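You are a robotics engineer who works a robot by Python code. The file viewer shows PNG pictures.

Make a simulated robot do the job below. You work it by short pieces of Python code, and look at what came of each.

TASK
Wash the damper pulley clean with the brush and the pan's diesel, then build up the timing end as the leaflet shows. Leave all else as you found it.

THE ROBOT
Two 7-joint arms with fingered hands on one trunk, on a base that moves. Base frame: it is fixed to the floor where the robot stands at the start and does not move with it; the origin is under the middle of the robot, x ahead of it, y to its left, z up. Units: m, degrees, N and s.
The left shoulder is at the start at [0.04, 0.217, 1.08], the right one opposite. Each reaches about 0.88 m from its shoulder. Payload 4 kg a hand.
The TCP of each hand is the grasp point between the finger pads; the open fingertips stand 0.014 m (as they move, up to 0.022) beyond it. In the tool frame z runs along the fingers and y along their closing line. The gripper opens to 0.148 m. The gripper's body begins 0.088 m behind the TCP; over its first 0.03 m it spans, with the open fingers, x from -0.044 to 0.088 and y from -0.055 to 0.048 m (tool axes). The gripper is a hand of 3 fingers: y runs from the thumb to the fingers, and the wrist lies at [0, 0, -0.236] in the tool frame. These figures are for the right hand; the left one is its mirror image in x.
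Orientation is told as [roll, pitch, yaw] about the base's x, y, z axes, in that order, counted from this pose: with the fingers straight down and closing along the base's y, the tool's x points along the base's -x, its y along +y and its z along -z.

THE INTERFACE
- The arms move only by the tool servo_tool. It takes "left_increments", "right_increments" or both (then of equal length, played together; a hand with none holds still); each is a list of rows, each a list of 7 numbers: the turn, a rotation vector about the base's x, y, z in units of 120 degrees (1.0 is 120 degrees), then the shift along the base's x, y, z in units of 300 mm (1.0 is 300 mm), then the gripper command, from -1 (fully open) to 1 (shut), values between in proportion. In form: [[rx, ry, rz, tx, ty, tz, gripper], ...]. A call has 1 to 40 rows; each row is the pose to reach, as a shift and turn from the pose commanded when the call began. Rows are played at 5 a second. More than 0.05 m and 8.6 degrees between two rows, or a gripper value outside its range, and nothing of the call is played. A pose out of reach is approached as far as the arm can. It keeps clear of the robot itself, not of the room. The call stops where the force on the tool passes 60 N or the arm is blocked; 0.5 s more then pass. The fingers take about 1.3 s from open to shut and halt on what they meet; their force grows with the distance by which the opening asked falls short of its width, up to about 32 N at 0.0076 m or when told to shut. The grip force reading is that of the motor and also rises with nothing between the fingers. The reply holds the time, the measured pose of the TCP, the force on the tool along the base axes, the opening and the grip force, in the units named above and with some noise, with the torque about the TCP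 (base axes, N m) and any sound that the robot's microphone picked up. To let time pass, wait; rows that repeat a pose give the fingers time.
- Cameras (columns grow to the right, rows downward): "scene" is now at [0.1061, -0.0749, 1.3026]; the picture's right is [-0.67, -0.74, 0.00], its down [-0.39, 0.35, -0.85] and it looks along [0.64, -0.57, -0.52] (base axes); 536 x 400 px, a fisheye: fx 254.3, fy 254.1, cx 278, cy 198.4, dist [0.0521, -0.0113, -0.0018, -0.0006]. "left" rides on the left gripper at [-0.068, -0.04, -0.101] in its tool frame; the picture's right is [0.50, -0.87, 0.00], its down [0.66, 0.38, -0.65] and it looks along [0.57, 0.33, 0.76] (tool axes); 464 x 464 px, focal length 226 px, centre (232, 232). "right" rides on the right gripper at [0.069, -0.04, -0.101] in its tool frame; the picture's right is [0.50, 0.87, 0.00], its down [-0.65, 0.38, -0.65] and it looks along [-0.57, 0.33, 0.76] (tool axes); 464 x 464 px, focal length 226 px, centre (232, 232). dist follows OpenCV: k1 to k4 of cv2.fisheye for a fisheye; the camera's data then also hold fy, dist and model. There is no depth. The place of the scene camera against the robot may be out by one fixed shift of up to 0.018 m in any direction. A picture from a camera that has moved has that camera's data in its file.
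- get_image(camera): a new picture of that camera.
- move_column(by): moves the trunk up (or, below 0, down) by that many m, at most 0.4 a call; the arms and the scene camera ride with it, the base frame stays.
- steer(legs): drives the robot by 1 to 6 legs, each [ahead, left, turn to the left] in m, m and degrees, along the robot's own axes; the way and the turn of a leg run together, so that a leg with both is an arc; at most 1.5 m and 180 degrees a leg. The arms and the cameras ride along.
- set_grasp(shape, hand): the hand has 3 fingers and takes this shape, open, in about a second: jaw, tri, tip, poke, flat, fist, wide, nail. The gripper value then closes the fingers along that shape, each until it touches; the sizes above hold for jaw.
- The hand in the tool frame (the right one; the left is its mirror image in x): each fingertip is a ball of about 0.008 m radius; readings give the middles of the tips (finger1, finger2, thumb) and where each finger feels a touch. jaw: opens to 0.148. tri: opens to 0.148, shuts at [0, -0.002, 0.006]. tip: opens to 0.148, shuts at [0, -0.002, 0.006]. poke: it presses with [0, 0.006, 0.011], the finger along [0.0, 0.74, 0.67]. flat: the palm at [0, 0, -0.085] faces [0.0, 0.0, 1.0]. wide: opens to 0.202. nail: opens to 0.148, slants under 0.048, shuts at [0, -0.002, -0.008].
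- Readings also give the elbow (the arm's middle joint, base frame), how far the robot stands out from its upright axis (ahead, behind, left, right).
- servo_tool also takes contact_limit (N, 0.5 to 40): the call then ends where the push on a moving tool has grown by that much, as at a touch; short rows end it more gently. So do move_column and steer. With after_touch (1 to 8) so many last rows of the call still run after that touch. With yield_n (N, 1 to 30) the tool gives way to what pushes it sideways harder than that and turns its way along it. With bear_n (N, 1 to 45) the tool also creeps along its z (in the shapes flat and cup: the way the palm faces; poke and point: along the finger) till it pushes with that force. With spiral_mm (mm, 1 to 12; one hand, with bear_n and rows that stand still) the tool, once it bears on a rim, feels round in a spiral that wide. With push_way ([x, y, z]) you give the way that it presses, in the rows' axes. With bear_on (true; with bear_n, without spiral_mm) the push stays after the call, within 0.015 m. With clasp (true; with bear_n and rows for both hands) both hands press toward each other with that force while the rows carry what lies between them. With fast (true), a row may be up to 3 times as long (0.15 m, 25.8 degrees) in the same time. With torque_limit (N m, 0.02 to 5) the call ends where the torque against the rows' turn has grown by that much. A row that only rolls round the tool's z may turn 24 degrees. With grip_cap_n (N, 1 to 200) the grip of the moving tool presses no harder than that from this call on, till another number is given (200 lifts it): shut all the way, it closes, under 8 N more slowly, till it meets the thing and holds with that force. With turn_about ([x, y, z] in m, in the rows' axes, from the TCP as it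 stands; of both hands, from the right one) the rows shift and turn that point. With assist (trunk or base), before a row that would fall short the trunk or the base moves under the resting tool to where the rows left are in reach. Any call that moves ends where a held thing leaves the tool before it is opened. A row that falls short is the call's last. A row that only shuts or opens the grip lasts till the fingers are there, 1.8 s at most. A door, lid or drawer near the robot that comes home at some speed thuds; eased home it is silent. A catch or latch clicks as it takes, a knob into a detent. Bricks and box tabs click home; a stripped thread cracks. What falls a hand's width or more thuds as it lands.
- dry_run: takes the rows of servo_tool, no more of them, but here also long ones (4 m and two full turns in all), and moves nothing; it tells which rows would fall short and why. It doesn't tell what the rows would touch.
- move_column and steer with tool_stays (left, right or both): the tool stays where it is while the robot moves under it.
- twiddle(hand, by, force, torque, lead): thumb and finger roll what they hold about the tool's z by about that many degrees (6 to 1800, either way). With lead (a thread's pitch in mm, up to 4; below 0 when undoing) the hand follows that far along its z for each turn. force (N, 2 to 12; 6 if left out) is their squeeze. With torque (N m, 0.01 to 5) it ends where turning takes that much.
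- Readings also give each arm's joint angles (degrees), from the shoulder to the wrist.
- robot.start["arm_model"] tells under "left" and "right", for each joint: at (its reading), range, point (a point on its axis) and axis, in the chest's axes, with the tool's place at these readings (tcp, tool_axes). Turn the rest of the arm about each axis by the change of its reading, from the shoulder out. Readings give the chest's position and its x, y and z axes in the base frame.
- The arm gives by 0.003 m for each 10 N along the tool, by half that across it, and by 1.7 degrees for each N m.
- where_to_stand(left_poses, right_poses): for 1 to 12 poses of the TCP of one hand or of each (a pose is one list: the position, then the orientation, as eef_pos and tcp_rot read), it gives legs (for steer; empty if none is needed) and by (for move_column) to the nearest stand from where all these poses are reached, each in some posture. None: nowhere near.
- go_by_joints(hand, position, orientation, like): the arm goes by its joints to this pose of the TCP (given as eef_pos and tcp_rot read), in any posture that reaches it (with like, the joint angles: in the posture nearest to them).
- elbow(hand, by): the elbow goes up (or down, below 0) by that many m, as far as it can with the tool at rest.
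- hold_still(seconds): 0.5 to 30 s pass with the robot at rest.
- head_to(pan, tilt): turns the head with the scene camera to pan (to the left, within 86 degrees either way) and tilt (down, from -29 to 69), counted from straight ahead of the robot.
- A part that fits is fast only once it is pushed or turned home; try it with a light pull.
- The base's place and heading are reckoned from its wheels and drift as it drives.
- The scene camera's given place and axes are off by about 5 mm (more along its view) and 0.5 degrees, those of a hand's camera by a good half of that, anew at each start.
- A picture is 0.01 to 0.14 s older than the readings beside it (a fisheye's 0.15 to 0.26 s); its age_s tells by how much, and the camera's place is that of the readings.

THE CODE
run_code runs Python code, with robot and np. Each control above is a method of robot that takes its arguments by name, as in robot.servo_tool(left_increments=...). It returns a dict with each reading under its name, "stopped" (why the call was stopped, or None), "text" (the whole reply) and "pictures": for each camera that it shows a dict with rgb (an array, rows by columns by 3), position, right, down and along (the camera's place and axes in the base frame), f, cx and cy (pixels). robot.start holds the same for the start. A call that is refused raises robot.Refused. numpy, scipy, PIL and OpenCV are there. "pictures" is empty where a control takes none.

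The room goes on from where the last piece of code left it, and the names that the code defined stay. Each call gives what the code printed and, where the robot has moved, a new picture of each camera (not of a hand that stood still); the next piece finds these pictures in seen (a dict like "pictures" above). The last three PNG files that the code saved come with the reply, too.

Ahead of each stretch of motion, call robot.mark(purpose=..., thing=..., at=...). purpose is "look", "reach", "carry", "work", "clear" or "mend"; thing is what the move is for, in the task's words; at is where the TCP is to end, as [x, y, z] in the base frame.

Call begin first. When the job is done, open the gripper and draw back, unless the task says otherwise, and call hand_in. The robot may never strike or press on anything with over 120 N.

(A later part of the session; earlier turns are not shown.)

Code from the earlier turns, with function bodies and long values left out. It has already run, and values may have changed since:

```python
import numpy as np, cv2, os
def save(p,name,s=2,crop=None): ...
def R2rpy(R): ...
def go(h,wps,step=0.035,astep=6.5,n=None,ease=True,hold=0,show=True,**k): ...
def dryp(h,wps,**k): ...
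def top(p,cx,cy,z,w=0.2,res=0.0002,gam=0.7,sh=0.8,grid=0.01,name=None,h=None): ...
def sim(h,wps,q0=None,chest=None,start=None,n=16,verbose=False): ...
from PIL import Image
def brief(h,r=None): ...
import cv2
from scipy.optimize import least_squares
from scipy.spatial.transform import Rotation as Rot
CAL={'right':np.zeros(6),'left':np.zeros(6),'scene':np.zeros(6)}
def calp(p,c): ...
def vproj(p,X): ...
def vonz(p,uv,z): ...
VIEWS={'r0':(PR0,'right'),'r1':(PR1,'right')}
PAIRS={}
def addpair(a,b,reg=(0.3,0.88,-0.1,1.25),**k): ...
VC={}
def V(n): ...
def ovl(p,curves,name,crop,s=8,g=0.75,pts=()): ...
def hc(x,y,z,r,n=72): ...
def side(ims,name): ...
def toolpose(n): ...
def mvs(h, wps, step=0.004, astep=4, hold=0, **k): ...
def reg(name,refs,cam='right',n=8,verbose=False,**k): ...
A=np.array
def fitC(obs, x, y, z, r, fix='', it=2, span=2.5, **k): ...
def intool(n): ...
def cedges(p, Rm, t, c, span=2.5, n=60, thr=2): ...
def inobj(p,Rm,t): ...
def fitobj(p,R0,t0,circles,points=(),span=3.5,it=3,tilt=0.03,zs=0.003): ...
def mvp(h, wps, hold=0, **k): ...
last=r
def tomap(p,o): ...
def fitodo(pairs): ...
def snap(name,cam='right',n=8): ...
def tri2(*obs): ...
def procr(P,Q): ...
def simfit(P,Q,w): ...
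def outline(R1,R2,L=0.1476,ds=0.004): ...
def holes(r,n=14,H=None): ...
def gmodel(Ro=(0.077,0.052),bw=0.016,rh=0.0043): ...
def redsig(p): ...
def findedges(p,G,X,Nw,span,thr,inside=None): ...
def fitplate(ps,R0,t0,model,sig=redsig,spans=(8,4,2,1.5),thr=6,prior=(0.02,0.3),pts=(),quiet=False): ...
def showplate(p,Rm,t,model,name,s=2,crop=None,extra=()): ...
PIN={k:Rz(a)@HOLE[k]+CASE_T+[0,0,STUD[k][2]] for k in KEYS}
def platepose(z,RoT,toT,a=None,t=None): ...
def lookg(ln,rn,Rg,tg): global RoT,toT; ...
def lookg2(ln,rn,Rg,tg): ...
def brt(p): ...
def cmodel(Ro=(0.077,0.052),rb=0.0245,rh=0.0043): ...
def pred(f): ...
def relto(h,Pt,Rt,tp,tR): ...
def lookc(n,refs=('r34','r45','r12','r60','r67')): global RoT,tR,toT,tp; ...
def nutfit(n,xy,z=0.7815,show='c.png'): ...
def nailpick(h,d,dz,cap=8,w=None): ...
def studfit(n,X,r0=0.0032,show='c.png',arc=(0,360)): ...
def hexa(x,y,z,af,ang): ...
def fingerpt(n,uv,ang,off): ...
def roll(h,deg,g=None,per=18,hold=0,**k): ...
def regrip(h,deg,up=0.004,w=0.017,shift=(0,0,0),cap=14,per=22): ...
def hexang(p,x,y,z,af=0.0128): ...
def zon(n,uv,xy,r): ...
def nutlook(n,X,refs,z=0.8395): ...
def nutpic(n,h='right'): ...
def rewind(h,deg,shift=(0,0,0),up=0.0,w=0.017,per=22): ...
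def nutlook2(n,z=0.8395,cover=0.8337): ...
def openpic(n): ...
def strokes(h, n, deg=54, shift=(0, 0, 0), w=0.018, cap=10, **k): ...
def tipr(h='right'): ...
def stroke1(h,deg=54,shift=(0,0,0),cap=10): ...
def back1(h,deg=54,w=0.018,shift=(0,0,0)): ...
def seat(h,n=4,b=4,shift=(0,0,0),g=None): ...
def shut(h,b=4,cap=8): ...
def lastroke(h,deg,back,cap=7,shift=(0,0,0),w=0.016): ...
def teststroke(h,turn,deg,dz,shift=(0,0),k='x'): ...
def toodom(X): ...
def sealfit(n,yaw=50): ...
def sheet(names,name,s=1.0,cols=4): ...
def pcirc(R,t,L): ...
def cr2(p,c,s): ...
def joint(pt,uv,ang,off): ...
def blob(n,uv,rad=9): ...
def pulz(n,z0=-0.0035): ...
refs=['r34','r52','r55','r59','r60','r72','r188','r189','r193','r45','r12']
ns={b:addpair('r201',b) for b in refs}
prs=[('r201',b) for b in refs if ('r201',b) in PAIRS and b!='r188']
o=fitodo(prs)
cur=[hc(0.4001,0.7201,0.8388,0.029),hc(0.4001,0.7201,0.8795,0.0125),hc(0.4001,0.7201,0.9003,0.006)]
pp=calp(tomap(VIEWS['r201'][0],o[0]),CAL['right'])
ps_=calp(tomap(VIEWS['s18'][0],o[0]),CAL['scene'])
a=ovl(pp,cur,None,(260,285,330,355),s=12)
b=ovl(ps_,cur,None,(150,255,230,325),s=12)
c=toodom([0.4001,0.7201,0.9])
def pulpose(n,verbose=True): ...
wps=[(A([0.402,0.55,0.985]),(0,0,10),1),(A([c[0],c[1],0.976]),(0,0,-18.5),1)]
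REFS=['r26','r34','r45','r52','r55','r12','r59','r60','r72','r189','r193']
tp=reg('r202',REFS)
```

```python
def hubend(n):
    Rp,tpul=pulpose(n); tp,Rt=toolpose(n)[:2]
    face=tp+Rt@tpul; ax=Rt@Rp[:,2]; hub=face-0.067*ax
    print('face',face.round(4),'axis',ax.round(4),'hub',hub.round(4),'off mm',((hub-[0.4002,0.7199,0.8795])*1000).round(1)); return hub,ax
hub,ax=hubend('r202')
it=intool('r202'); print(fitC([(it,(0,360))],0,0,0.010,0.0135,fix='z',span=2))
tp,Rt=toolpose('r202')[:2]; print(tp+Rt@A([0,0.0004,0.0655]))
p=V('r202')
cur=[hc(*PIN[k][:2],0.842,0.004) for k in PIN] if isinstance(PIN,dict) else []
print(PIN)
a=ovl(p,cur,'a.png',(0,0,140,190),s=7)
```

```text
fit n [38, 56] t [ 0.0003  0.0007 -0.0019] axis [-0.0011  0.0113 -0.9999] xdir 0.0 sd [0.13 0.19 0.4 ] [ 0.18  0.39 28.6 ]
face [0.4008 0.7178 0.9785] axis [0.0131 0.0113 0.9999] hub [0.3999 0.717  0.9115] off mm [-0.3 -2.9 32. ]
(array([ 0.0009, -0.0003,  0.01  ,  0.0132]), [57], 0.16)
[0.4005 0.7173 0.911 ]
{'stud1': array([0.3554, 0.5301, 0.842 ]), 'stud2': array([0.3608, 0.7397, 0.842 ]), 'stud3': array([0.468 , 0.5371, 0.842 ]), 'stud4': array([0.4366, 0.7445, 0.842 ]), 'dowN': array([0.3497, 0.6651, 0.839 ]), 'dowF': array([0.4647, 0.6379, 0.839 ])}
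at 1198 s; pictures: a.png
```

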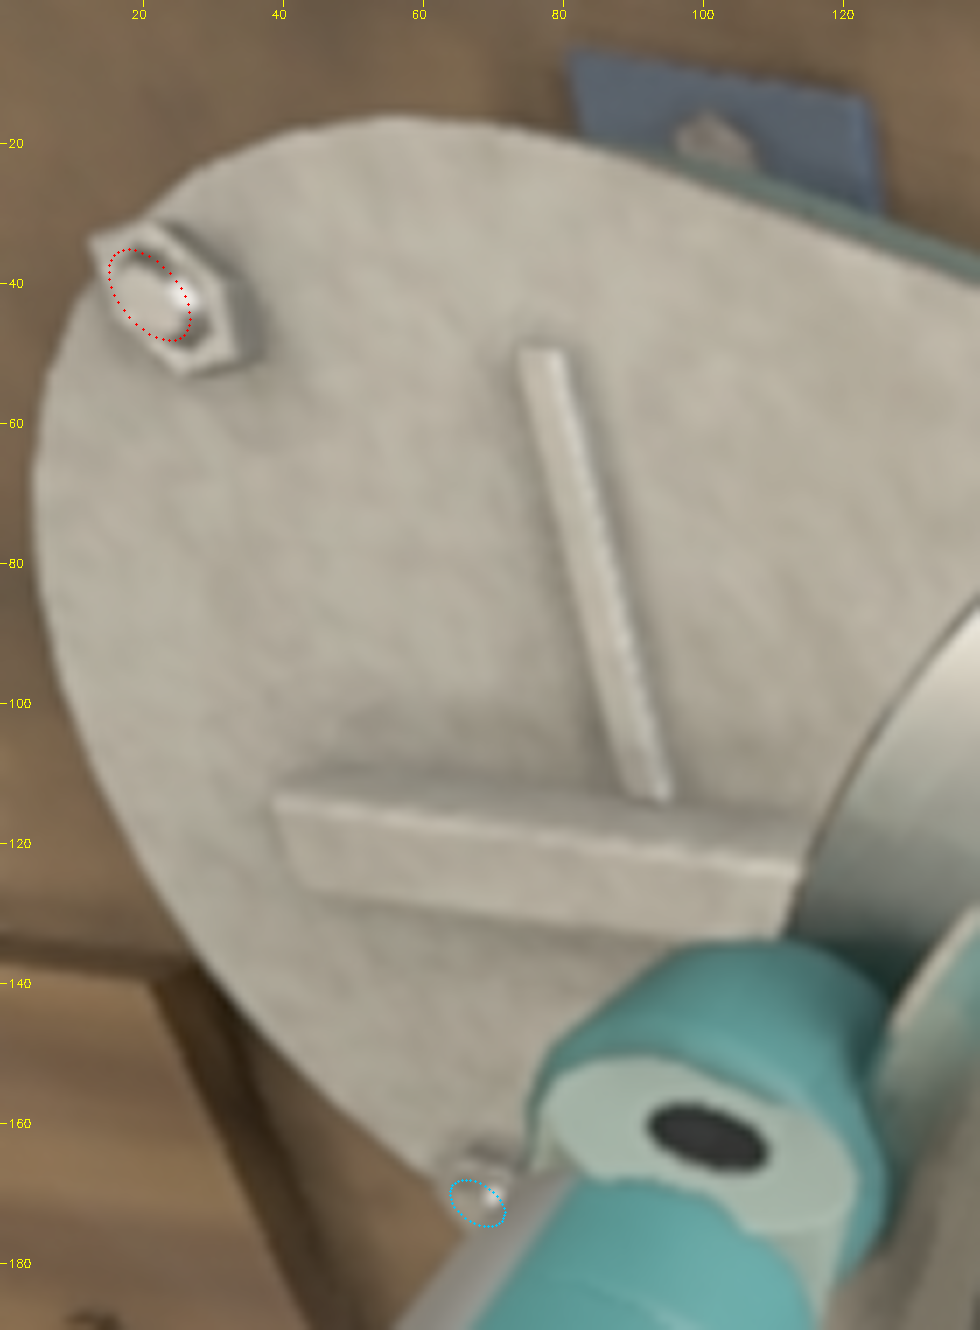

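```python
rv=(0.25,-0.5,0)
r=mvp('right',[((-0.0006,0.0022,-0.007),rv,None,0.004),((-0.0006,0.0022,-0.027),rv,None,0.005)],contact_limit=6); brief('right')
tp=reg('r203',REFS+['r202']); print(tp[0],R2rpy(tp[1])); print(blob('r203',(257,251),8).round(2)); hub,ax=hubend('r203')
tp,Rt=toolpose('r203')[:2]; print(tp+Rt@A([0,0.0004,0.0655]))
```

```text
t 1199.6 stop: None | right [0.4023, 0.7292, 0.9499] [0.1, -0.4, -18.3] F [0.1, 1.1, -22.8] T [-0.01, -0.01, 0.01] w 0.1367 gf 31.9
   tips [[0.0622, 0.0366, 0.0079], [-0.0614, 0.0357, 0.0091], [0.0002, -0.0718, 0.0086]] right_touch: [[0.0578, 0.0329, 0.0061], [-0.0574, 0.0336, 0.0052], [0.0002, -0.0681, 0.0004]]
r203 matches [44, 80, 67, 80, 80, 80, 12, 49, 52, 41, 65, 80] corr mm [-2.54 -2.6  -1.83] deg [-0.   -0.05  0.04] rms 0.42
[0.4001 0.7178 0.9506] [  0.2084  -0.2398 -18.5664]
[256.69 249.97]
fit n [36, 54] t [-0.      0.0005 -0.0018] axis [-0.0049  0.0076 -1.    ] xdir 0.0 sd [0.16 0.17 0.33] [ 0.2   0.29 28.62]
face [0.4002 0.7182 0.9524] axis [0.0019 0.0036 1.    ] hub [0.4001 0.718  0.8854] off mm [-0.1 -1.9  5.9]
[0.4005 0.7183 0.8851]
at 1200 s; pictures: scene, right
```

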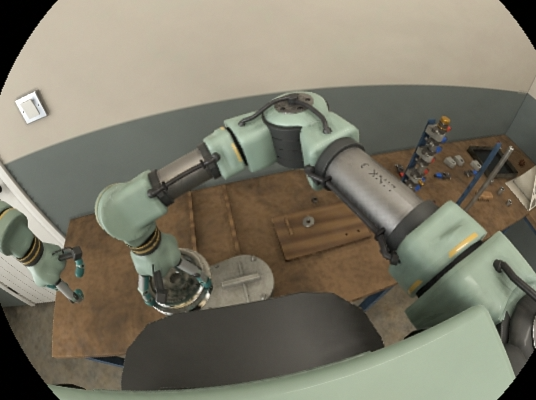

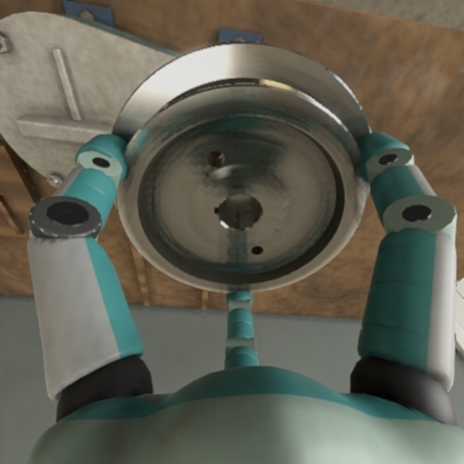

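```python
r=mvs('right',[((-0.0001,0.0018,-0.002),0,None,0.002),((-0.0001,0.0018,-0.021),0,None,0.002)],contact_limit=6); brief('right')
tp=reg('r204',REFS+['r202']); print(tp[0],R2rpy(tp[1])); print(blob('r204',(257,251),8).round(2)); hub,ax=hubend('r204')
tp,Rt=toolpose('r204')[:2]; print(tp+Rt@A([0,0.0004,0.0655]))
```

```text
t 1201.5 stop: stopped in row 7 (right hand): the force on the tool changed by as much as was asked; the commanded pose now lies on the row's line, as far along as the tool got | right [0.4005, 0.7322, 0.9447] [0.2, -0.4, -18.3] F [-0.2, 1.8, -19.0] T [0.0, 0.0, -0.02] w 0.1367 gf 32.5
   tips [[0.0617, 0.036, 0.0081], [-0.0614, 0.0357, 0.0091], [0.0002, -0.0718, 0.0086]] right_touch: [[0.059, 0.034, 0.0058], [-0.0581, 0.0346, 0.0061], [0.0002, -0.068, -0.0006]]
   | stopped in row 7 (right hand): the force on the tool changed by as much as was asked; the commanded pose now lies on the row's line, as far along as the tool got
r204 matches [50, 80, 67, 80, 80, 80, 13, 45, 57, 40, 64, 80] corr mm [-2.94 -1.24 -1.53] deg [ 0.02 -0.05  0.02] rms 0.35
[0.3993 0.7203 0.9459] [  0.2011  -0.2594 -18.5894]
[256.82 249.99]
fit n [42, 56] t [ 0.0004  0.0007 -0.0019] axis [-0.0015  0.0105 -0.9999] xdir 0.0 sd [0.13 0.17 0.36] [ 0.17  0.35 28.61]
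face [0.3991 0.7211 0.9478] axis [-0.0006  0.0076  1.    ] hub [0.3992 0.7206 0.8808] off mm [-1.   0.7  1.3]
[0.3998 0.7208 0.8804]
at 1202 s; pictures: scene, right
```

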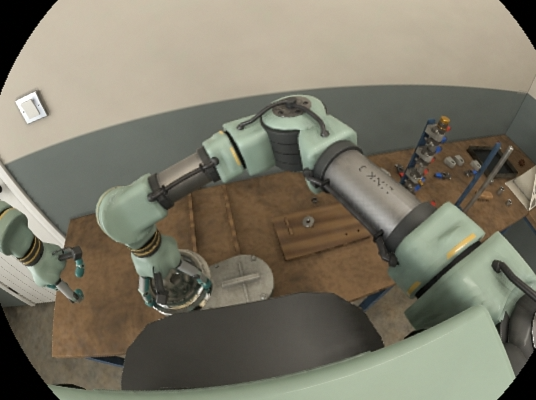

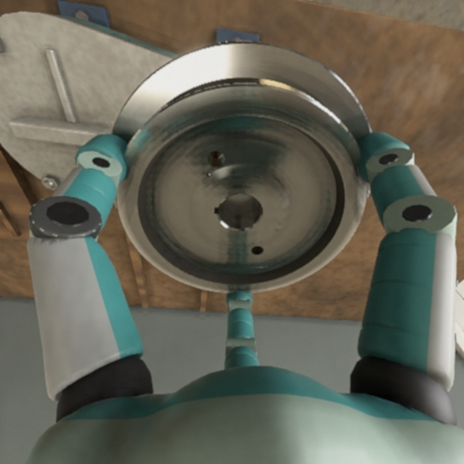

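```python
r=mvs('right',[((0.0004,-0.0004,0.0010),0,None,0.001),((0.0007,-0.0009,0.0008),0,None,0.001),((0.0007,-0.0009,-0.014),0,None,0.0015)],contact_limit=6); brief('right')
def pl(n):
    tp=reg(n,REFS+['r202']); print(tp[0],R2rpy(tp[1]),blob(n,(257,251),8).round(2)); hub,ax=hubend(n)
    tp,Rt=toolpose(n)[:2]; print('hub by tool',((tp+Rt@A([0.0002,0.0005,0.0652])-[0.4002,0.7199,0.8795])*1000).round(1))
pl('r205')
```

```text
t 1204.6 stop: None | right [0.4027, 0.7314, 0.9315] [0.6, -0.5, -18.4] F [3.1, 1.2, -21.8] T [0.08, -0.09, -0.03] w 0.1366 gf 32.1
   tips [[0.0617, 0.0365, 0.0089], [-0.0614, 0.0357, 0.0091], [0.0002, -0.0718, 0.0086]] right_touch: [[0.0569, 0.0341, 0.0059], [-0.0583, 0.0347, 0.0059], [0.0, -0.0668, 0.001]]
r205 matches [61, 80, 80, 80, 80, 80, 21, 51, 59, 41, 67, 80] corr mm [-3.02 -1.49 -2.52] deg [0.01 0.01 0.11] rms 0.4
[0.4008 0.7197 0.9316] [  0.4172  -0.3945 -18.6432] [256.9  250.05]
fit n [41, 54] t [ 0.0002  0.0009 -0.0015] axis [-0.0001  0.0062 -1.    ] xdir 0.0 sd [0.13 0.18 0.36] [ 0.17  0.33 28.63]
face [0.4009 0.7205 0.9331] axis [-0.0067  0.0011  1.    ] hub [0.4013 0.7205 0.8661] off mm [  1.1   0.6 -13.4]
hub by tool [  1.2   0.6 -13.1]
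at 1205 s; pictures: scene, right
```

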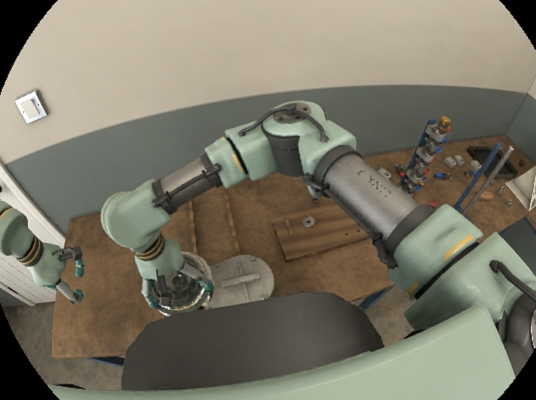

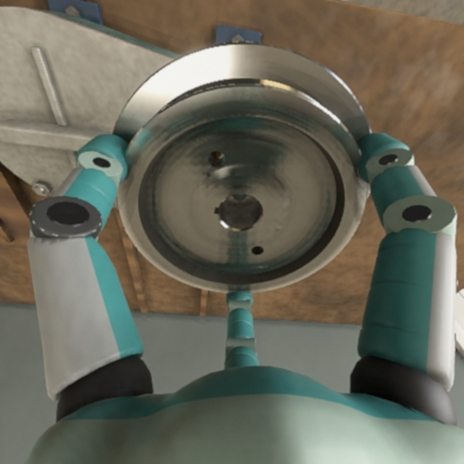

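```python
robot.mark(purpose='work',thing='damper pulley',at=[0.402,0.731,0.890])
rv=(-0.2,0.25,0)
r=mvp('right',[((0.0004,0.0002,-0.002),rv,None,0.002),((0.0004,0.0002,-0.016),rv,None,0.002)],contact_limit=6); brief('right')
pl('r206')
```

```text
t 1206.8 stop: None | right [0.4036, 0.7301, 0.9157] [0.0, 0.0, -18.4] F [2.0, 2.2, -21.7] T [0.08, -0.1, 0.02] w 0.1366 gf 32.0
   tips [[0.0617, 0.0365, 0.0089], [-0.0614, 0.0357, 0.0091], [0.0002, -0.0718, 0.0086]] right_touch: [[0.0581, 0.0338, 0.0056], [-0.058, 0.0346, 0.0054], [0.0001, -0.0661, 0.0008]]
r206 matches [77, 80, 80, 80, 80, 80, 21, 73, 63, 43, 72, 80] corr mm [-4.2  -2.39 -0.96] deg [-0.05 -0.01  0.02] rms 0.37
[0.4013 0.7198 0.9159] [ -0.0622  -0.0094 -18.6902] [256.98 249.71]
fit n [38, 56] t [ 0.0002  0.0008 -0.0016] axis [-0.01    0.006  -0.9999] xdir -0.0 sd [0.12 0.16 0.31] [ 0.21  0.28 28.6 ]
face [0.4014 0.7206 0.9175] axis [0.0116 0.0036 0.9999] hub [0.4006 0.7204 0.8505] off mm [  0.4   0.5 -29. ]
hub by tool [  1.1   0.4 -28.8]
at 1207 s; pictures: scene, right
```

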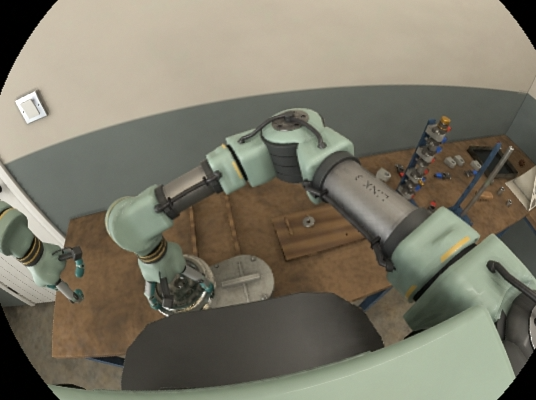

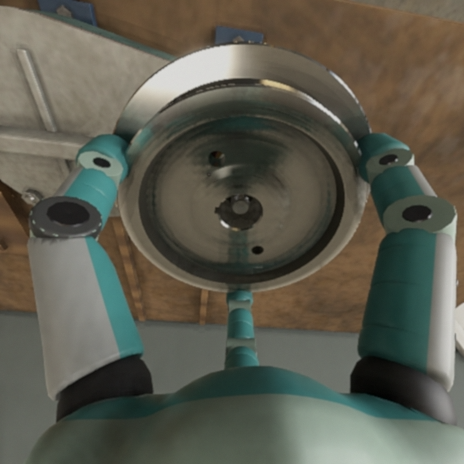

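```python
r=mvs('right',[((0.0003,0.0004,-0.012),0,None,0.003),((0.0003,0.0004,-0.036),0,None,0.002)],contact_limit=32); brief('right')
pl('r207'); save(V('r207'),'a.png',s=3)
```

```text
t 1210.4 stop: None | right [0.403, 0.7321, 0.8908] [0.1, -0.1, -18.3] F [0.4, -0.6, 10.0] T [-0.06, -0.02, 0.03] w 0.1297 gf 31.8
   tips [[0.0583, 0.0348, 0.0075], [-0.0601, 0.034, 0.0082], [0.0002, -0.0687, 0.0081]] right_touch: [[0.0576, 0.034, 0.0075], [-0.0593, 0.0331, 0.0084], [0.0009, -0.0663, 0.003]]
r207 matches [80, 80, 80, 80, 80, 80, 22, 74, 75, 46, 80, 80] corr mm [-3.39 -2.75 -2.3 ] deg [0.1  0.08 0.  ] rms 0.39
[0.4009 0.7206 0.8917] [ -0.0466  -0.0651 -18.5598] [256.24 249.19]
fit n [45, 54] t [ 0.0002 -0.0002 -0.0002] axis [ 0.0078 -0.0046 -1.    ] xdir -0.0 sd [0.1  0.14 0.31] [ 0.21  0.27 28.62]
face [0.4006 0.7204 0.8918] axis [-0.0096 -0.0007  1.    ] hub [0.4013 0.7205 0.8248] off mm [  1.1   0.6 -54.7]
hub by tool [  0.7   1.1 -53. ]
at 1210 s; pictures: scene, right, a.png
```

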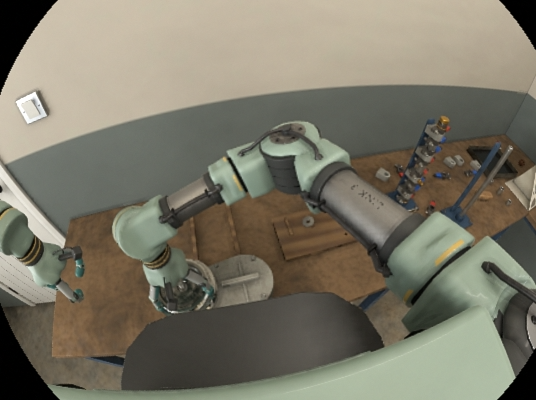

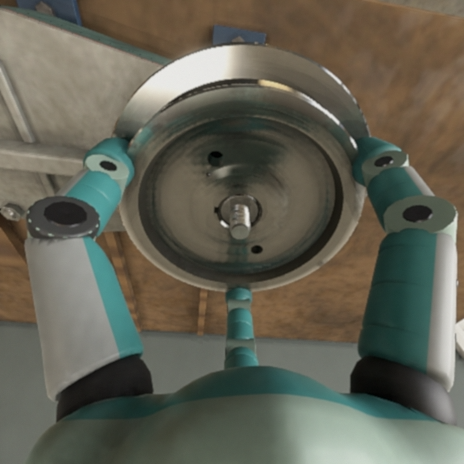

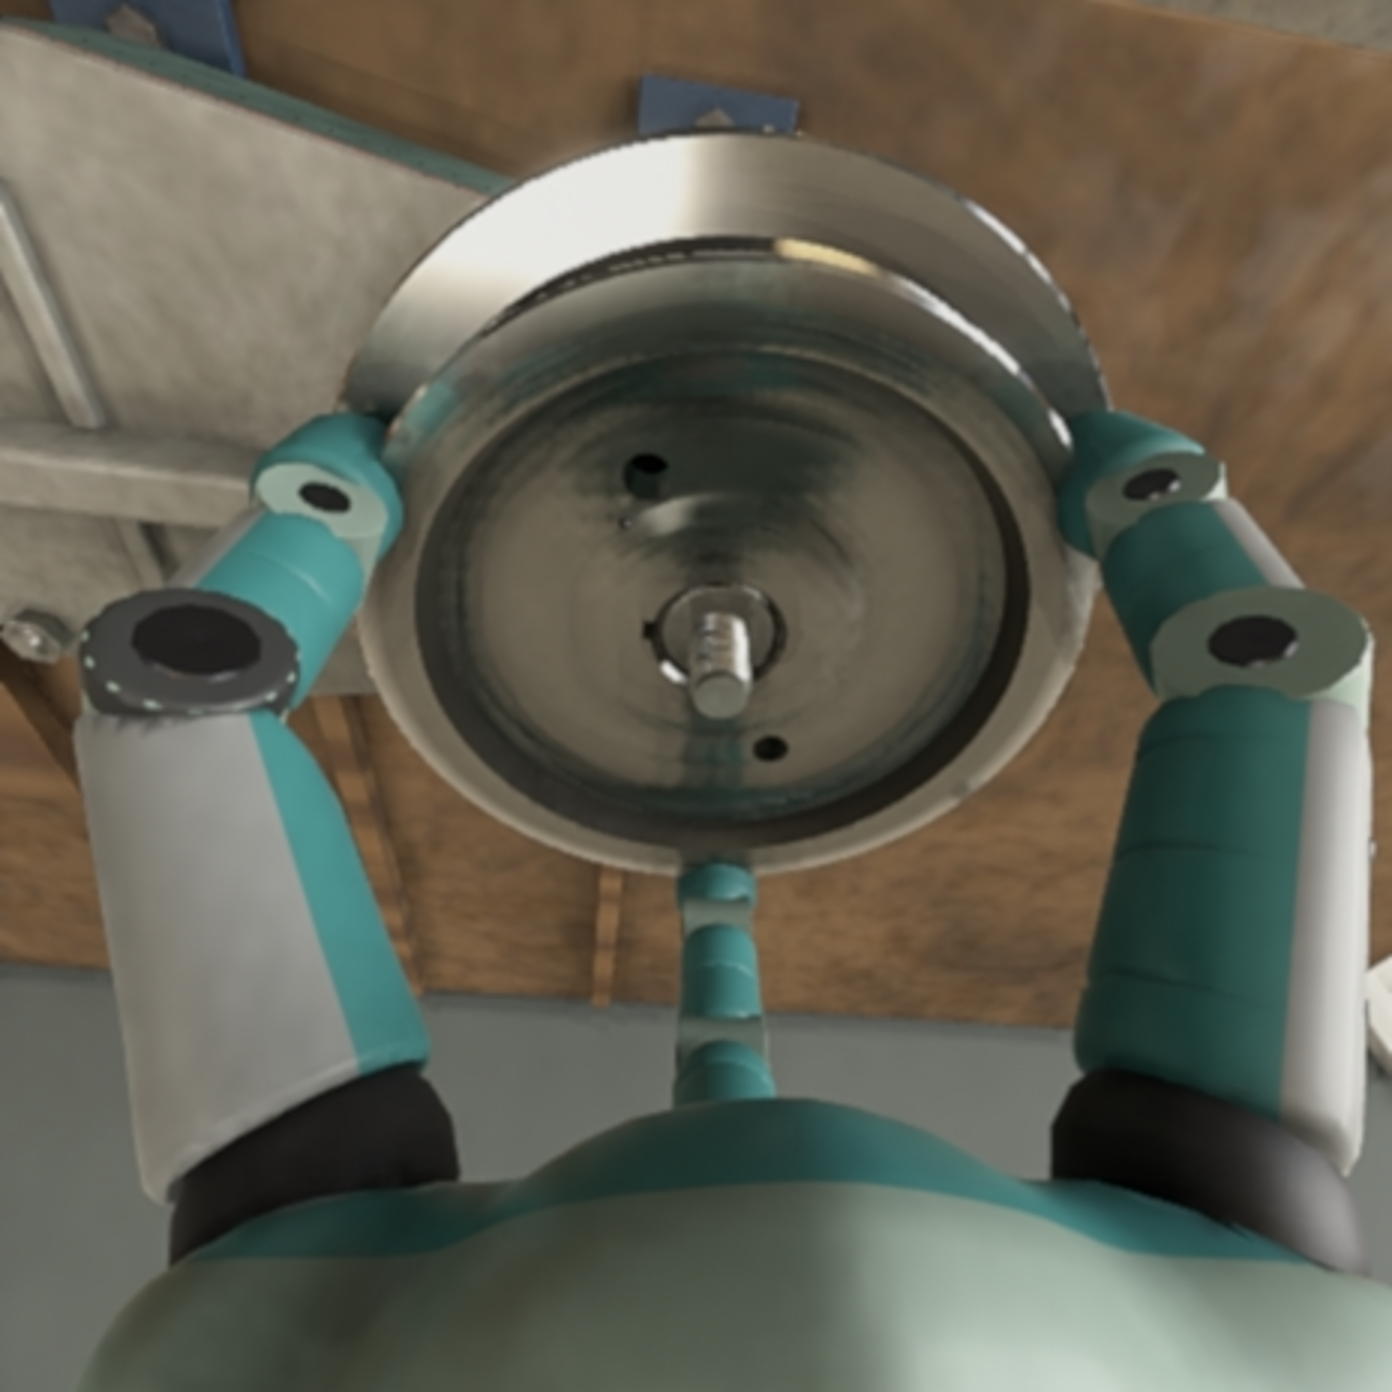

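```python
print(last['text'])
p=V('r207')
cur=[hc(0.4002,0.7199,0.8795,0.0115),hc(0.4002,0.7199,0.9003,0.0055),hc(0.4002,0.7199,0.8805,0.0138),hc(0.4002,0.7199,0.8925,0.0686,n=200)]
a=ovl(p,cur,'a.png',(190,170,290,270),s=12)
a=ovl(p,cur,'b.png',(100,30,380,310),s=4.5)
```

```text
t: 1210.4
left_eef_pos: [0.3939, 0.9814, 0.968]
left_tcp_rot: [0.0, -0.1, -52.0]
left_ft_force: [0.5, 0.2, 0.1]
left_ft_torque: [0.0, -0.02, -0.02]
left_gripper_width: 0.0381
left_gripper_force: 0.0
left_shape: nail
left_fingertips: [[-0.024, 0.0144, -0.0081], [0.0241, 0.0143, -0.0086], [-0.0002, -0.0278, -0.0079]]
left_joint angles: [110.2, 79.7, -125.6, 126.3, -123.1, 89.5, -121.9]
left_elbow: [0.1832, 1.1512, 1.2805]
right_eef_pos: [0.403, 0.7321, 0.8908]
right_tcp_rot: [0.1, -0.1, -18.3]
right_ft_force: [0.4, -0.6, 10.0]
right_ft_torque: [-0.06, -0.02, 0.03]
right_gripper_width: 0.1297
right_gripper_force: 31.8
right_shape: tip
right_fingertips: [[0.0583, 0.0348, 0.0075], [-0.0601, 0.034, 0.0082], [0.0002, -0.0687, 0.0081]]
right_touch: [[0.0576, 0.034, 0.0075], [-0.0593, 0.0331, 0.0084], [0.0009, -0.0663, 0.003]]
right_joint angles: [79.8, -11.1, -105.2, 91.3, 106.6, -92.2, 60.6]
right_elbow: [0.4386, 0.4608, 1.1974]
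right joints allow a turn about the tool's z of: [120.0, -240.0]
trunk travel left (down, up): [-0.436, 0.07]
robot x, y, heading: [0.0507, 0.5839, -0.2]
stands out: [0.453, 0.276, 0.647, 0.279]
chest position: [0.0571, 0.5826, 1.2654]
chest axes: [[1.0, -0.0027, -0.003], [0.0027, 1.0, -0.0021], [0.003, 0.0021, 1.0]]
head pan, tilt: [-12.1, 50.0]
stops so far: 1
at 1210 s; pictures: a.png, b.png
```

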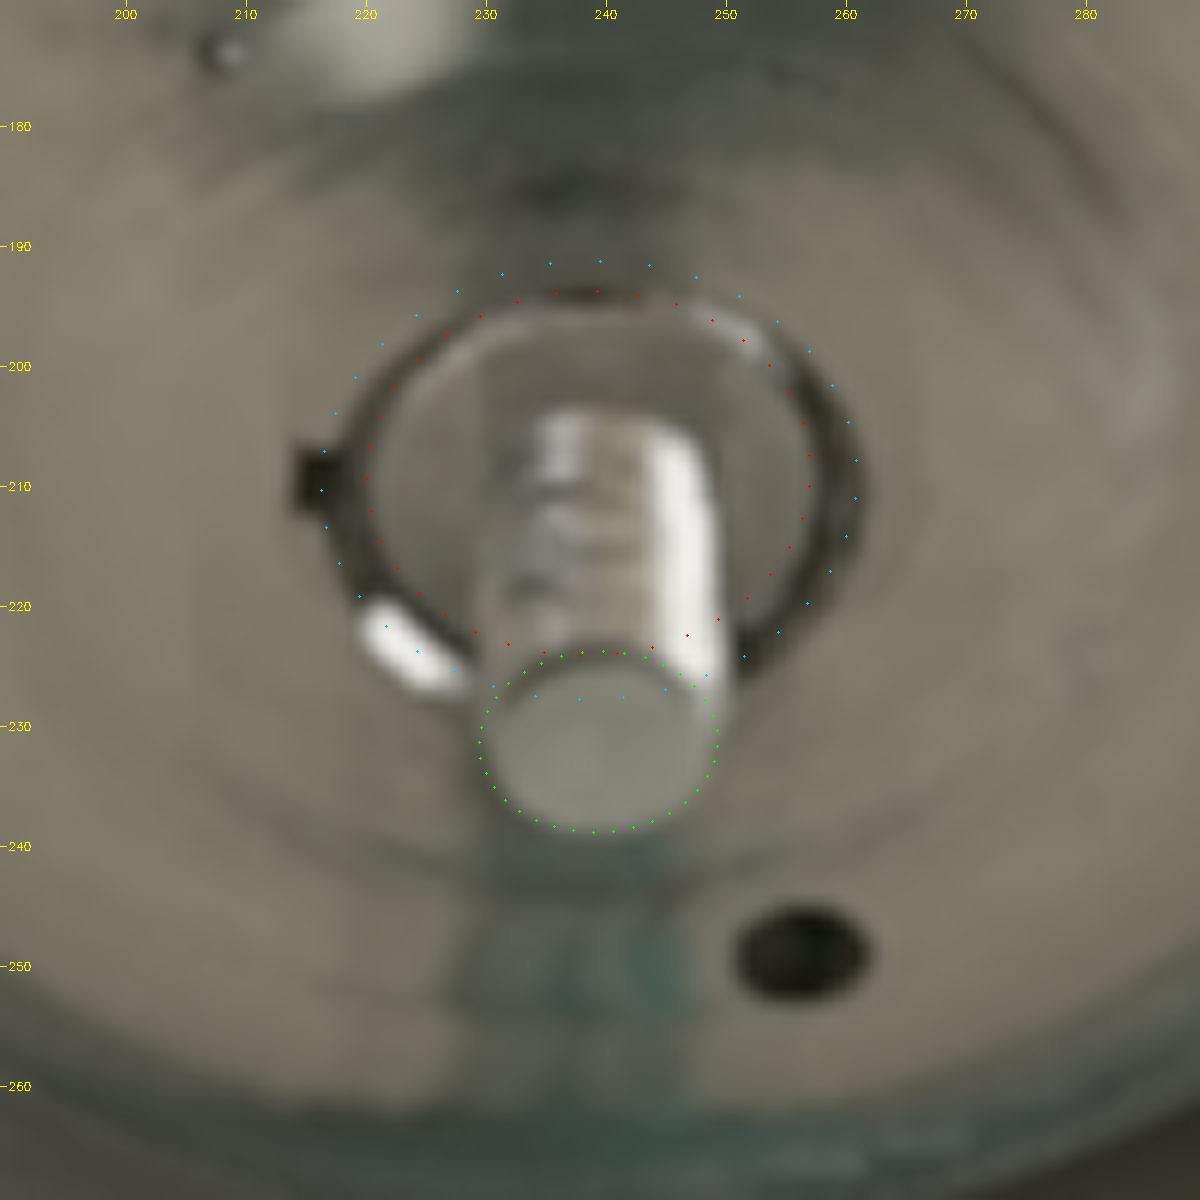

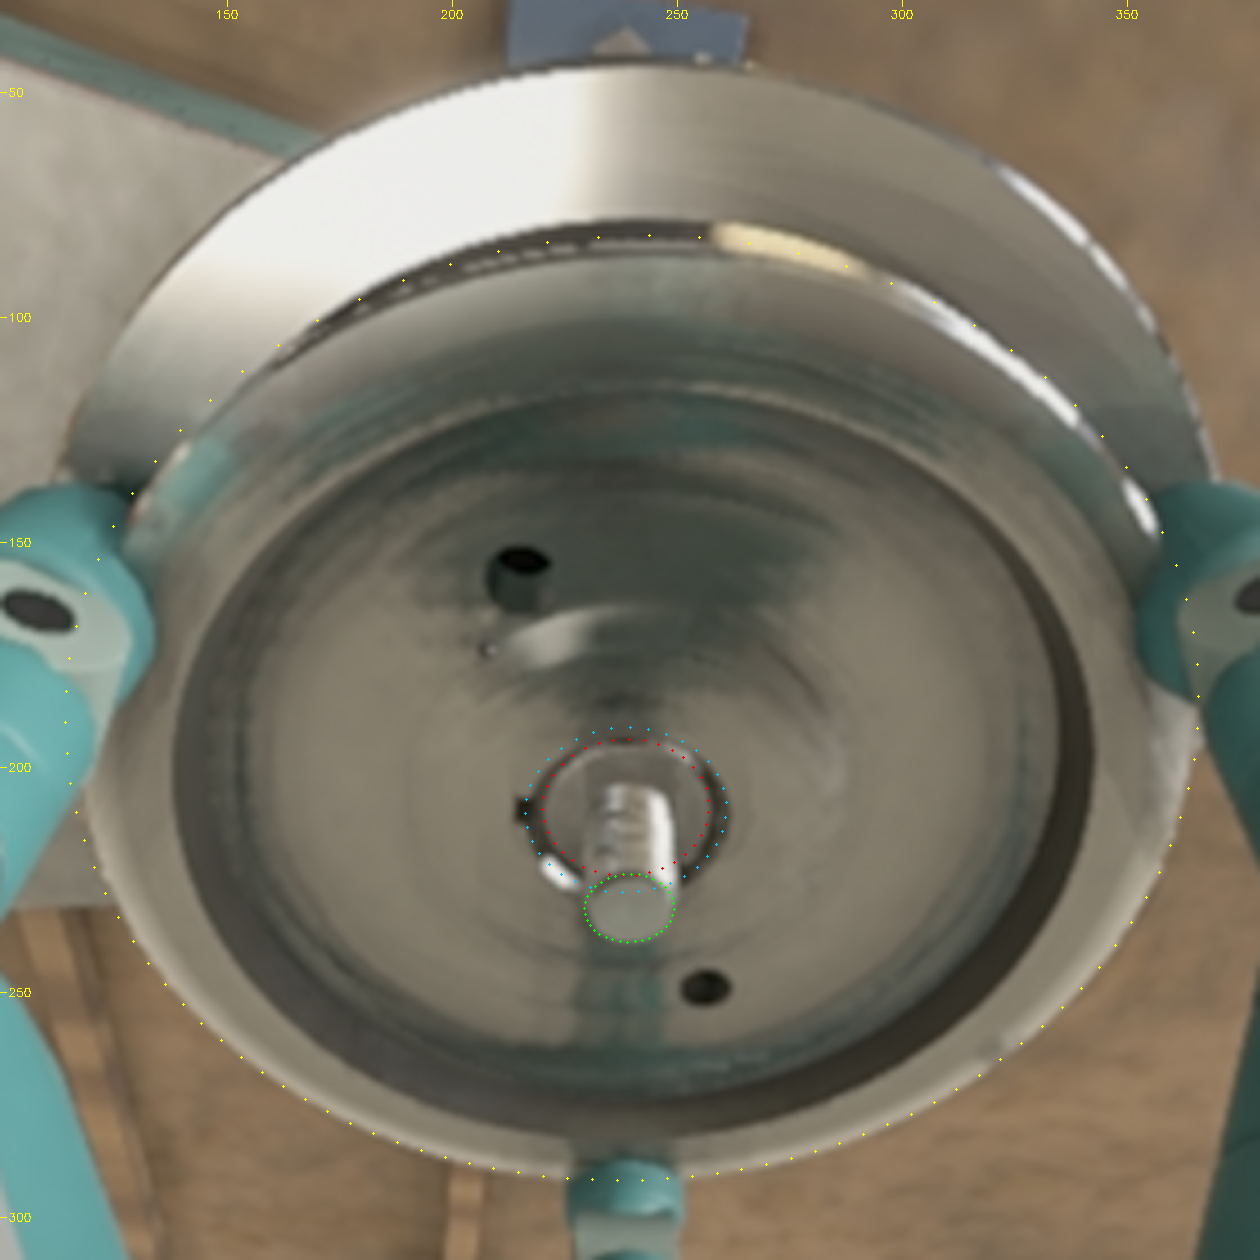

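```python
r=mvs('right',[((0,0,-0.007),0,None,0.002)],hold=1,contact_limit=20); brief('right')
pl('r208')
```

```text
t 1211.5 stop: None | right [0.4026, 0.7343, 0.8914] [0.2, -0.1, -18.3] F [-0.4, -1.7, 26.1] T [-0.1, 0.0, -0.01] w 0.1285 gf 32.4
   tips [[0.0583, 0.0348, 0.0075], [-0.0601, 0.034, 0.0082], [0.0008, -0.0693, 0.0065]] right_touch: [[0.0576, 0.034, 0.0076], [-0.0586, 0.0335, 0.008], [-0.001, -0.0683, 0.003]]
r208 matches [80, 80, 80, 80, 80, 80, 22, 75, 74, 51, 80, 80] corr mm [-3.54 -1.35 -0.68] deg [ 0.06 -0.03  0.08] rms 0.33
[0.401  0.7207 0.8911] [  0.0314  -0.0613 -18.5099] [255.89 249.82]
fit n [38, 53] t [ 0.0001  0.0005 -0.0009] axis [ 0.0073  0.0079 -0.9999] xdir -0.0 sd [0.1  0.18 0.36] [ 0.21  0.34 28.61]
face [0.4011 0.7212 0.8921] axis [-0.0056  0.0096  0.9999] hub [0.4015 0.7206 0.8251] off mm [  1.3   0.7 -54.4]
hub by tool [  0.9   1.4 -53.6]
at 1212 s; pictures: scene
```

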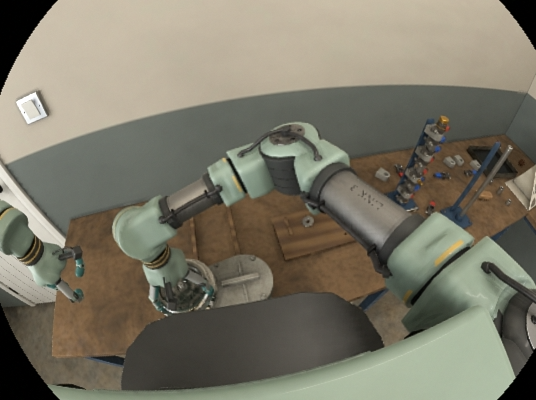

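```python
W0=A([0.585,0.344,0.786]); N0=A([0.681,0.290,0.769])
c=[]
for n,(p,cam) in VIEWS.items():
    if cam=='scene': continue
    q=V(n); uv=vproj(q,W0)[0]; d=np.linalg.norm(A(q['position'])-W0)
    if 15<uv[0]<450 and 15<uv[1]<330 and d<0.3: c.append((round(d,3),n,uv.round().tolist(),np.round(q['position'],2).tolist()))
c.sort(); print(*c[:24],sep='\n')
ims=[]
for d,n,uv,_ in c[:24]:
    u,v=map(int,uv); h=int(226*0.035/d*1.2); im=np.asarray(VIEWS[n][0]['rgb']).astype(np.uint8); im=np.pad(im,((100,100),(100,100),(0,0)))[v+100-h:v+100+h,u+100-h:u+100+h]
    im=cv2.resize(im,(300,300),interpolation=cv2.INTER_CUBIC); cv2.putText(im,n,(4,18),0,0.6,(255,255,0),2); ims.append(im)
while len(ims)%6: ims.append(ims[0]*0)
Image.fromarray(np.vstack([np.hstack(ims[i:i+6]) for i in range(0,len(ims),6)])).save('a.png')
```

```text
(np.float64(0.105), 'r43', [253.0, 99.0], [0.59, 0.33, 0.89])
(np.float64(0.108), 'r42', [252.0, 92.0], [0.59, 0.33, 0.89])
(np.float64(0.132), 'r41', [242.0, 87.0], [0.59, 0.33, 0.92])
(np.float64(0.134), 'r44', [252.0, 81.0], [0.6, 0.33, 0.92])
(np.float64(0.141), 'r70', [101.0, 188.0], [0.51, 0.3, 0.89])
(np.float64(0.142), 'r71', [97.0, 186.0], [0.5, 0.3, 0.89])
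(np.float64(0.166), 'r36', [177.0, 264.0], [0.49, 0.26, 0.89])
(np.float64(0.176), 'r37', [182.0, 249.0], [0.49, 0.26, 0.91])
(np.float64(0.195), 'r30', [316.0, 243.0], [0.49, 0.24, 0.92])
(np.float64(0.197), 'r31', [313.0, 241.0], [0.49, 0.24, 0.92])
(np.float64(0.2), 'r109', [168.0, 296.0], [0.5, 0.2, 0.89])
(np.float64(0.201), 'r110', [163.0, 295.0], [0.5, 0.2, 0.89])
(np.float64(0.217), 'r35', [214.0, 207.0], [0.46, 0.32, 0.96])
(np.float64(0.222), 'r2', [376.0, 269.0], [0.43, 0.24, 0.91])
(np.float64(0.227), 'r156', [266.0, 316.0], [0.58, 0.15, 0.89])
(np.float64(0.228), 'r155', [268.0, 318.0], [0.59, 0.14, 0.89])
(np.float64(0.239), 'r3', [358.0, 239.0], [0.44, 0.24, 0.94])
(np.float64(0.242), 'r127', [235.0, 326.0], [0.56, 0.13, 0.89])
(np.float64(0.243), 'r128', [235.0, 328.0], [0.56, 0.13, 0.89])
(np.float64(0.245), 'r11', [431.0, 262.0], [0.44, 0.19, 0.91])
(np.float64(0.254), 'r1', [345.0, 226.0], [0.43, 0.24, 0.96])
at 1212 s; pictures: a.png
```

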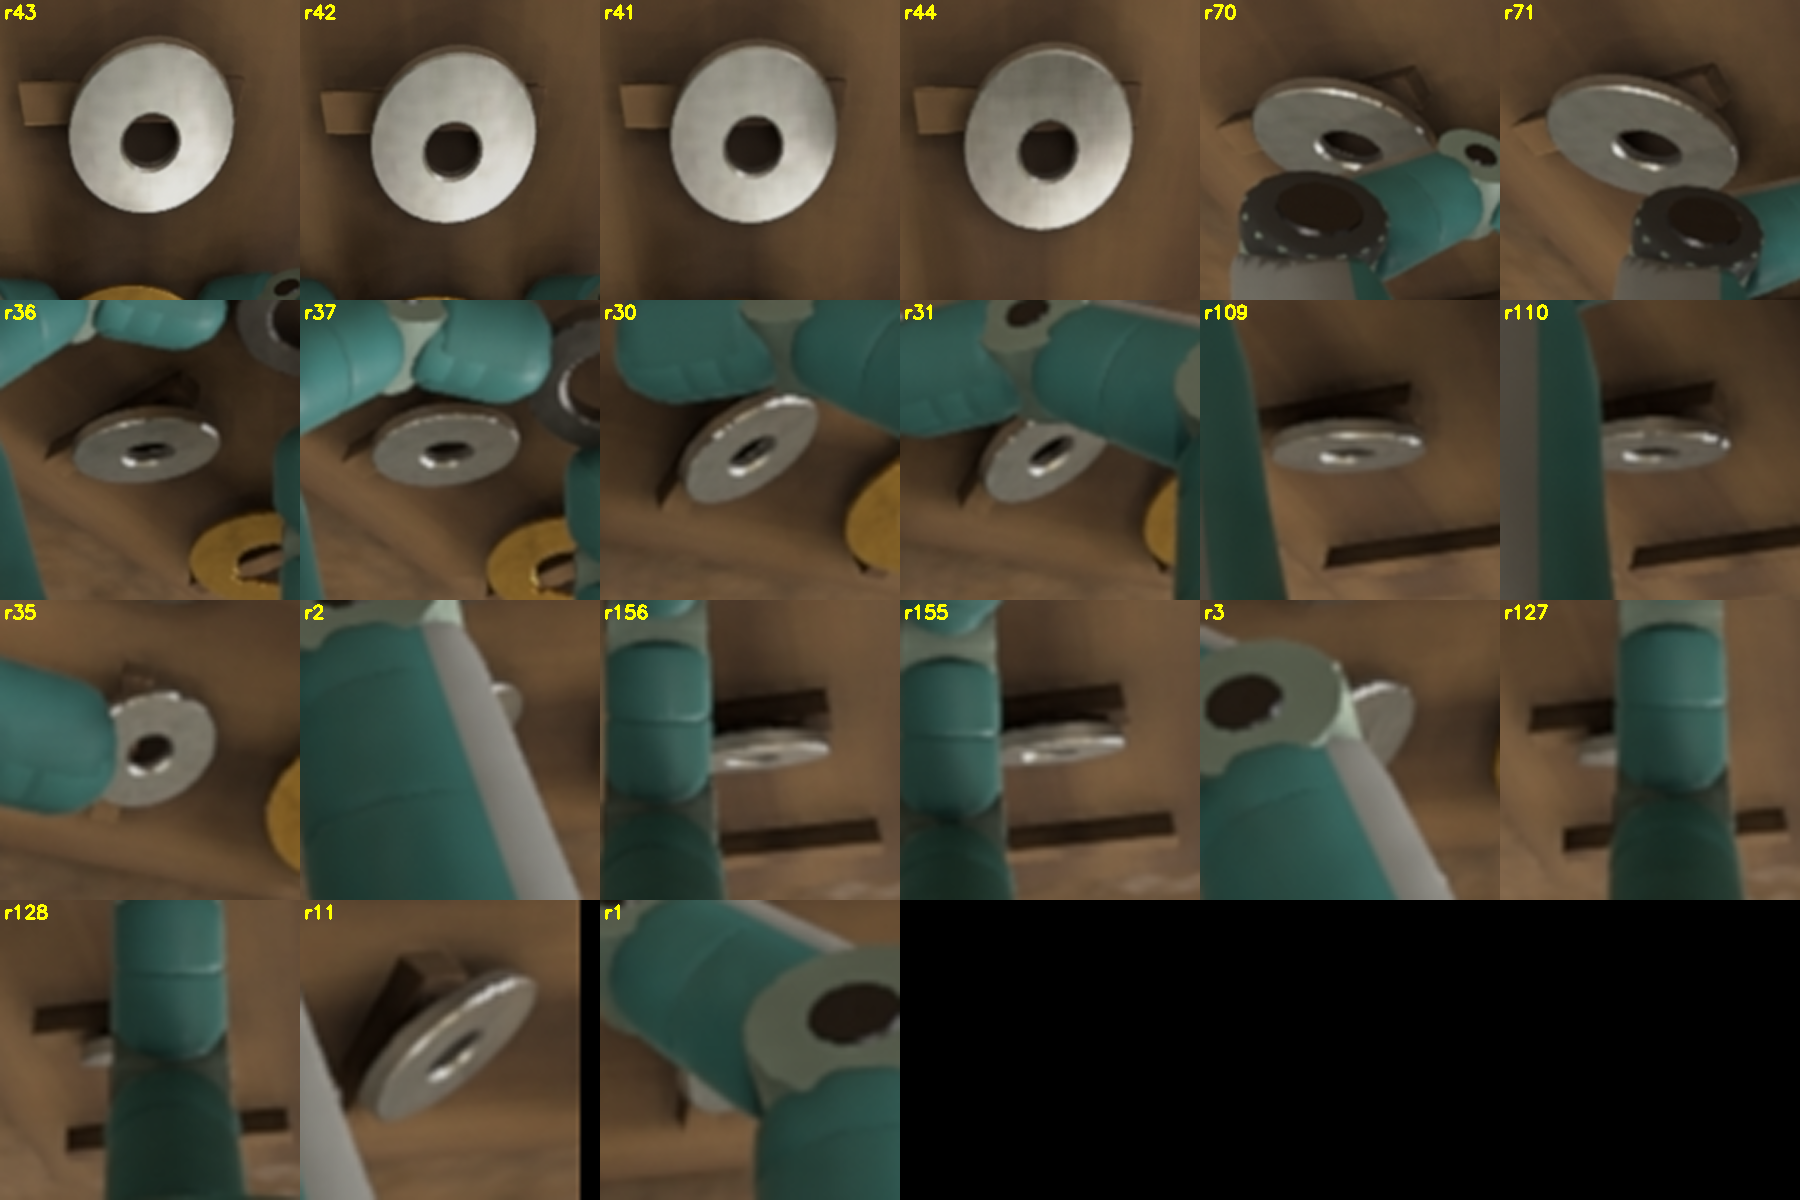

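```python
for n in ('r35','r36','r37','r41','r42','r43','r44','r45','r46'):
    if n in VIEWS: tp=toolpose(n); print(n,tp[0],R2rpy(tp[1]).round(1), n in VC)
def fitdisc(views,c0,n0,R0_,r0_,th=0.004,span=3,it=3):
    x=np.r_[c0,0,0,R0_,r0_]
    def RT(x):
        n=A(n0,float); n/=np.linalg.norm(n); ex=np.cross([0,1,0],n); ex/=np.linalg.norm(ex); Rm=np.stack([ex,np.cross(n,ex),n],1)
        return Rm@Rot.from_rotvec([x[3],x[4],0]).as_matrix(),x[:3]
    for j in range(it):
        E=[]
        for v in views:
            p=V(v); q=inobj(p,*RT(x)); az=np.degrees(np.arctan2(q['position'][1],q['position'][0]))
            # top face's outer edge on the far side; hole's top edge on the near side
            E.append((p,5,cedges(p,*RT(x),(0,0,0,x[5],-1,(az+95,az+265)),span=span if j==0 else 1.5)))
            E.append((p,6,cedges(p,*RT(x),(0,0,0,x[6],1,(az-80,az+80)),span=span if j==0 else 1.5,n=20)))
        def f(x):
            return np.concatenate([(np.linalg.norm(vonz(inobj(p,*RT(x)),e,0)[:,:2],axis=1)-x[k])*1000 for p,k,e in E if len(e)])
        s=least_squares(f,x,loss='cauchy',f_scale=0.25,x_scale=[.001]*3+[.02]*2+[.001]*2); x=s.x
    Rm,t=RT(x); print('c',t.round(4),'n',Rm[:,2].round(3),'tilt %.1f'%np.degrees(np.arccos(Rm[2,2])),'R',x[5:].round(4),'med',np.median(np.abs(s.fun)).round(2)); return Rm,t,x[5],x[6]
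WR,Wt,WRo,WRi=fitdisc(['r43','r44','r71','r37','r36','r30'],W0,(0,0.42,0.9),0.019,0.0065,span=4,it=4)
def wcur(Rm,t,R,r,th=0.004): return [(Rm@hc(0,0,0,R,n=120).T).T+t,(Rm@hc(0,0,0,r,n=60).T).T+t,(Rm@hc(0,0,-th,R,n=120).T).T+t]
ims=[]
for n in ('r43','r71','r37','r11','r109','r155'):
    p=V(n); u,v=vproj(p,Wt)[0].astype(int); d=np.linalg.norm(A(p['position'])-Wt); h=int(226*0.045/d)
    im=ovl(p,wcur(WR,Wt,WRo,WRi),None,(max(0,u-h),max(0,v-h),min(464,u+h),v+h),s=300/h); ims.append(cv2.resize(im,(600,600)))
Image.fromarray(np.vstack([np.hstack(ims[:3]),np.hstack(ims[3:])])).save('a.png')
a=top(V('r43'),Wt[0],Wt[1],0.783,w=0.08,res=0.0001,name='b.png')
```

```text
r35 [0.5397 0.3507 0.8607] [  0.1  -0.1 -10.1] True
r36 [0.5275 0.3325 0.7885] [-0.   0.2 29.8] True
r37 [0.5286 0.3319 0.8042] [ 0.   0.1 29.9] False
r41 [0.5828 0.4079 0.813 ] [ 0.2  0.1 62.8] True
r42 [0.5856 0.4096 0.7888] [ 0.3  0.1 62.8] False
r43 [0.586  0.4078 0.7858] [ 0.1  0.1 62.8] False
r44 [0.5874 0.4101 0.8152] [ 0.1  0.1 62.8] False
r45 [0.3997 0.7207 0.8869] [ -0.2   0.5 -32.7] True
r46 [0.4008 0.7189 0.8785] [ -0.2   0.5 -32.7] True
c [0.5858 0.3445 0.7861] n [-0.016  0.361  0.933] tilt 21.2 R [0.0188 0.0069] med 0.2
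at 1212 s; pictures: a.png, b.png
```

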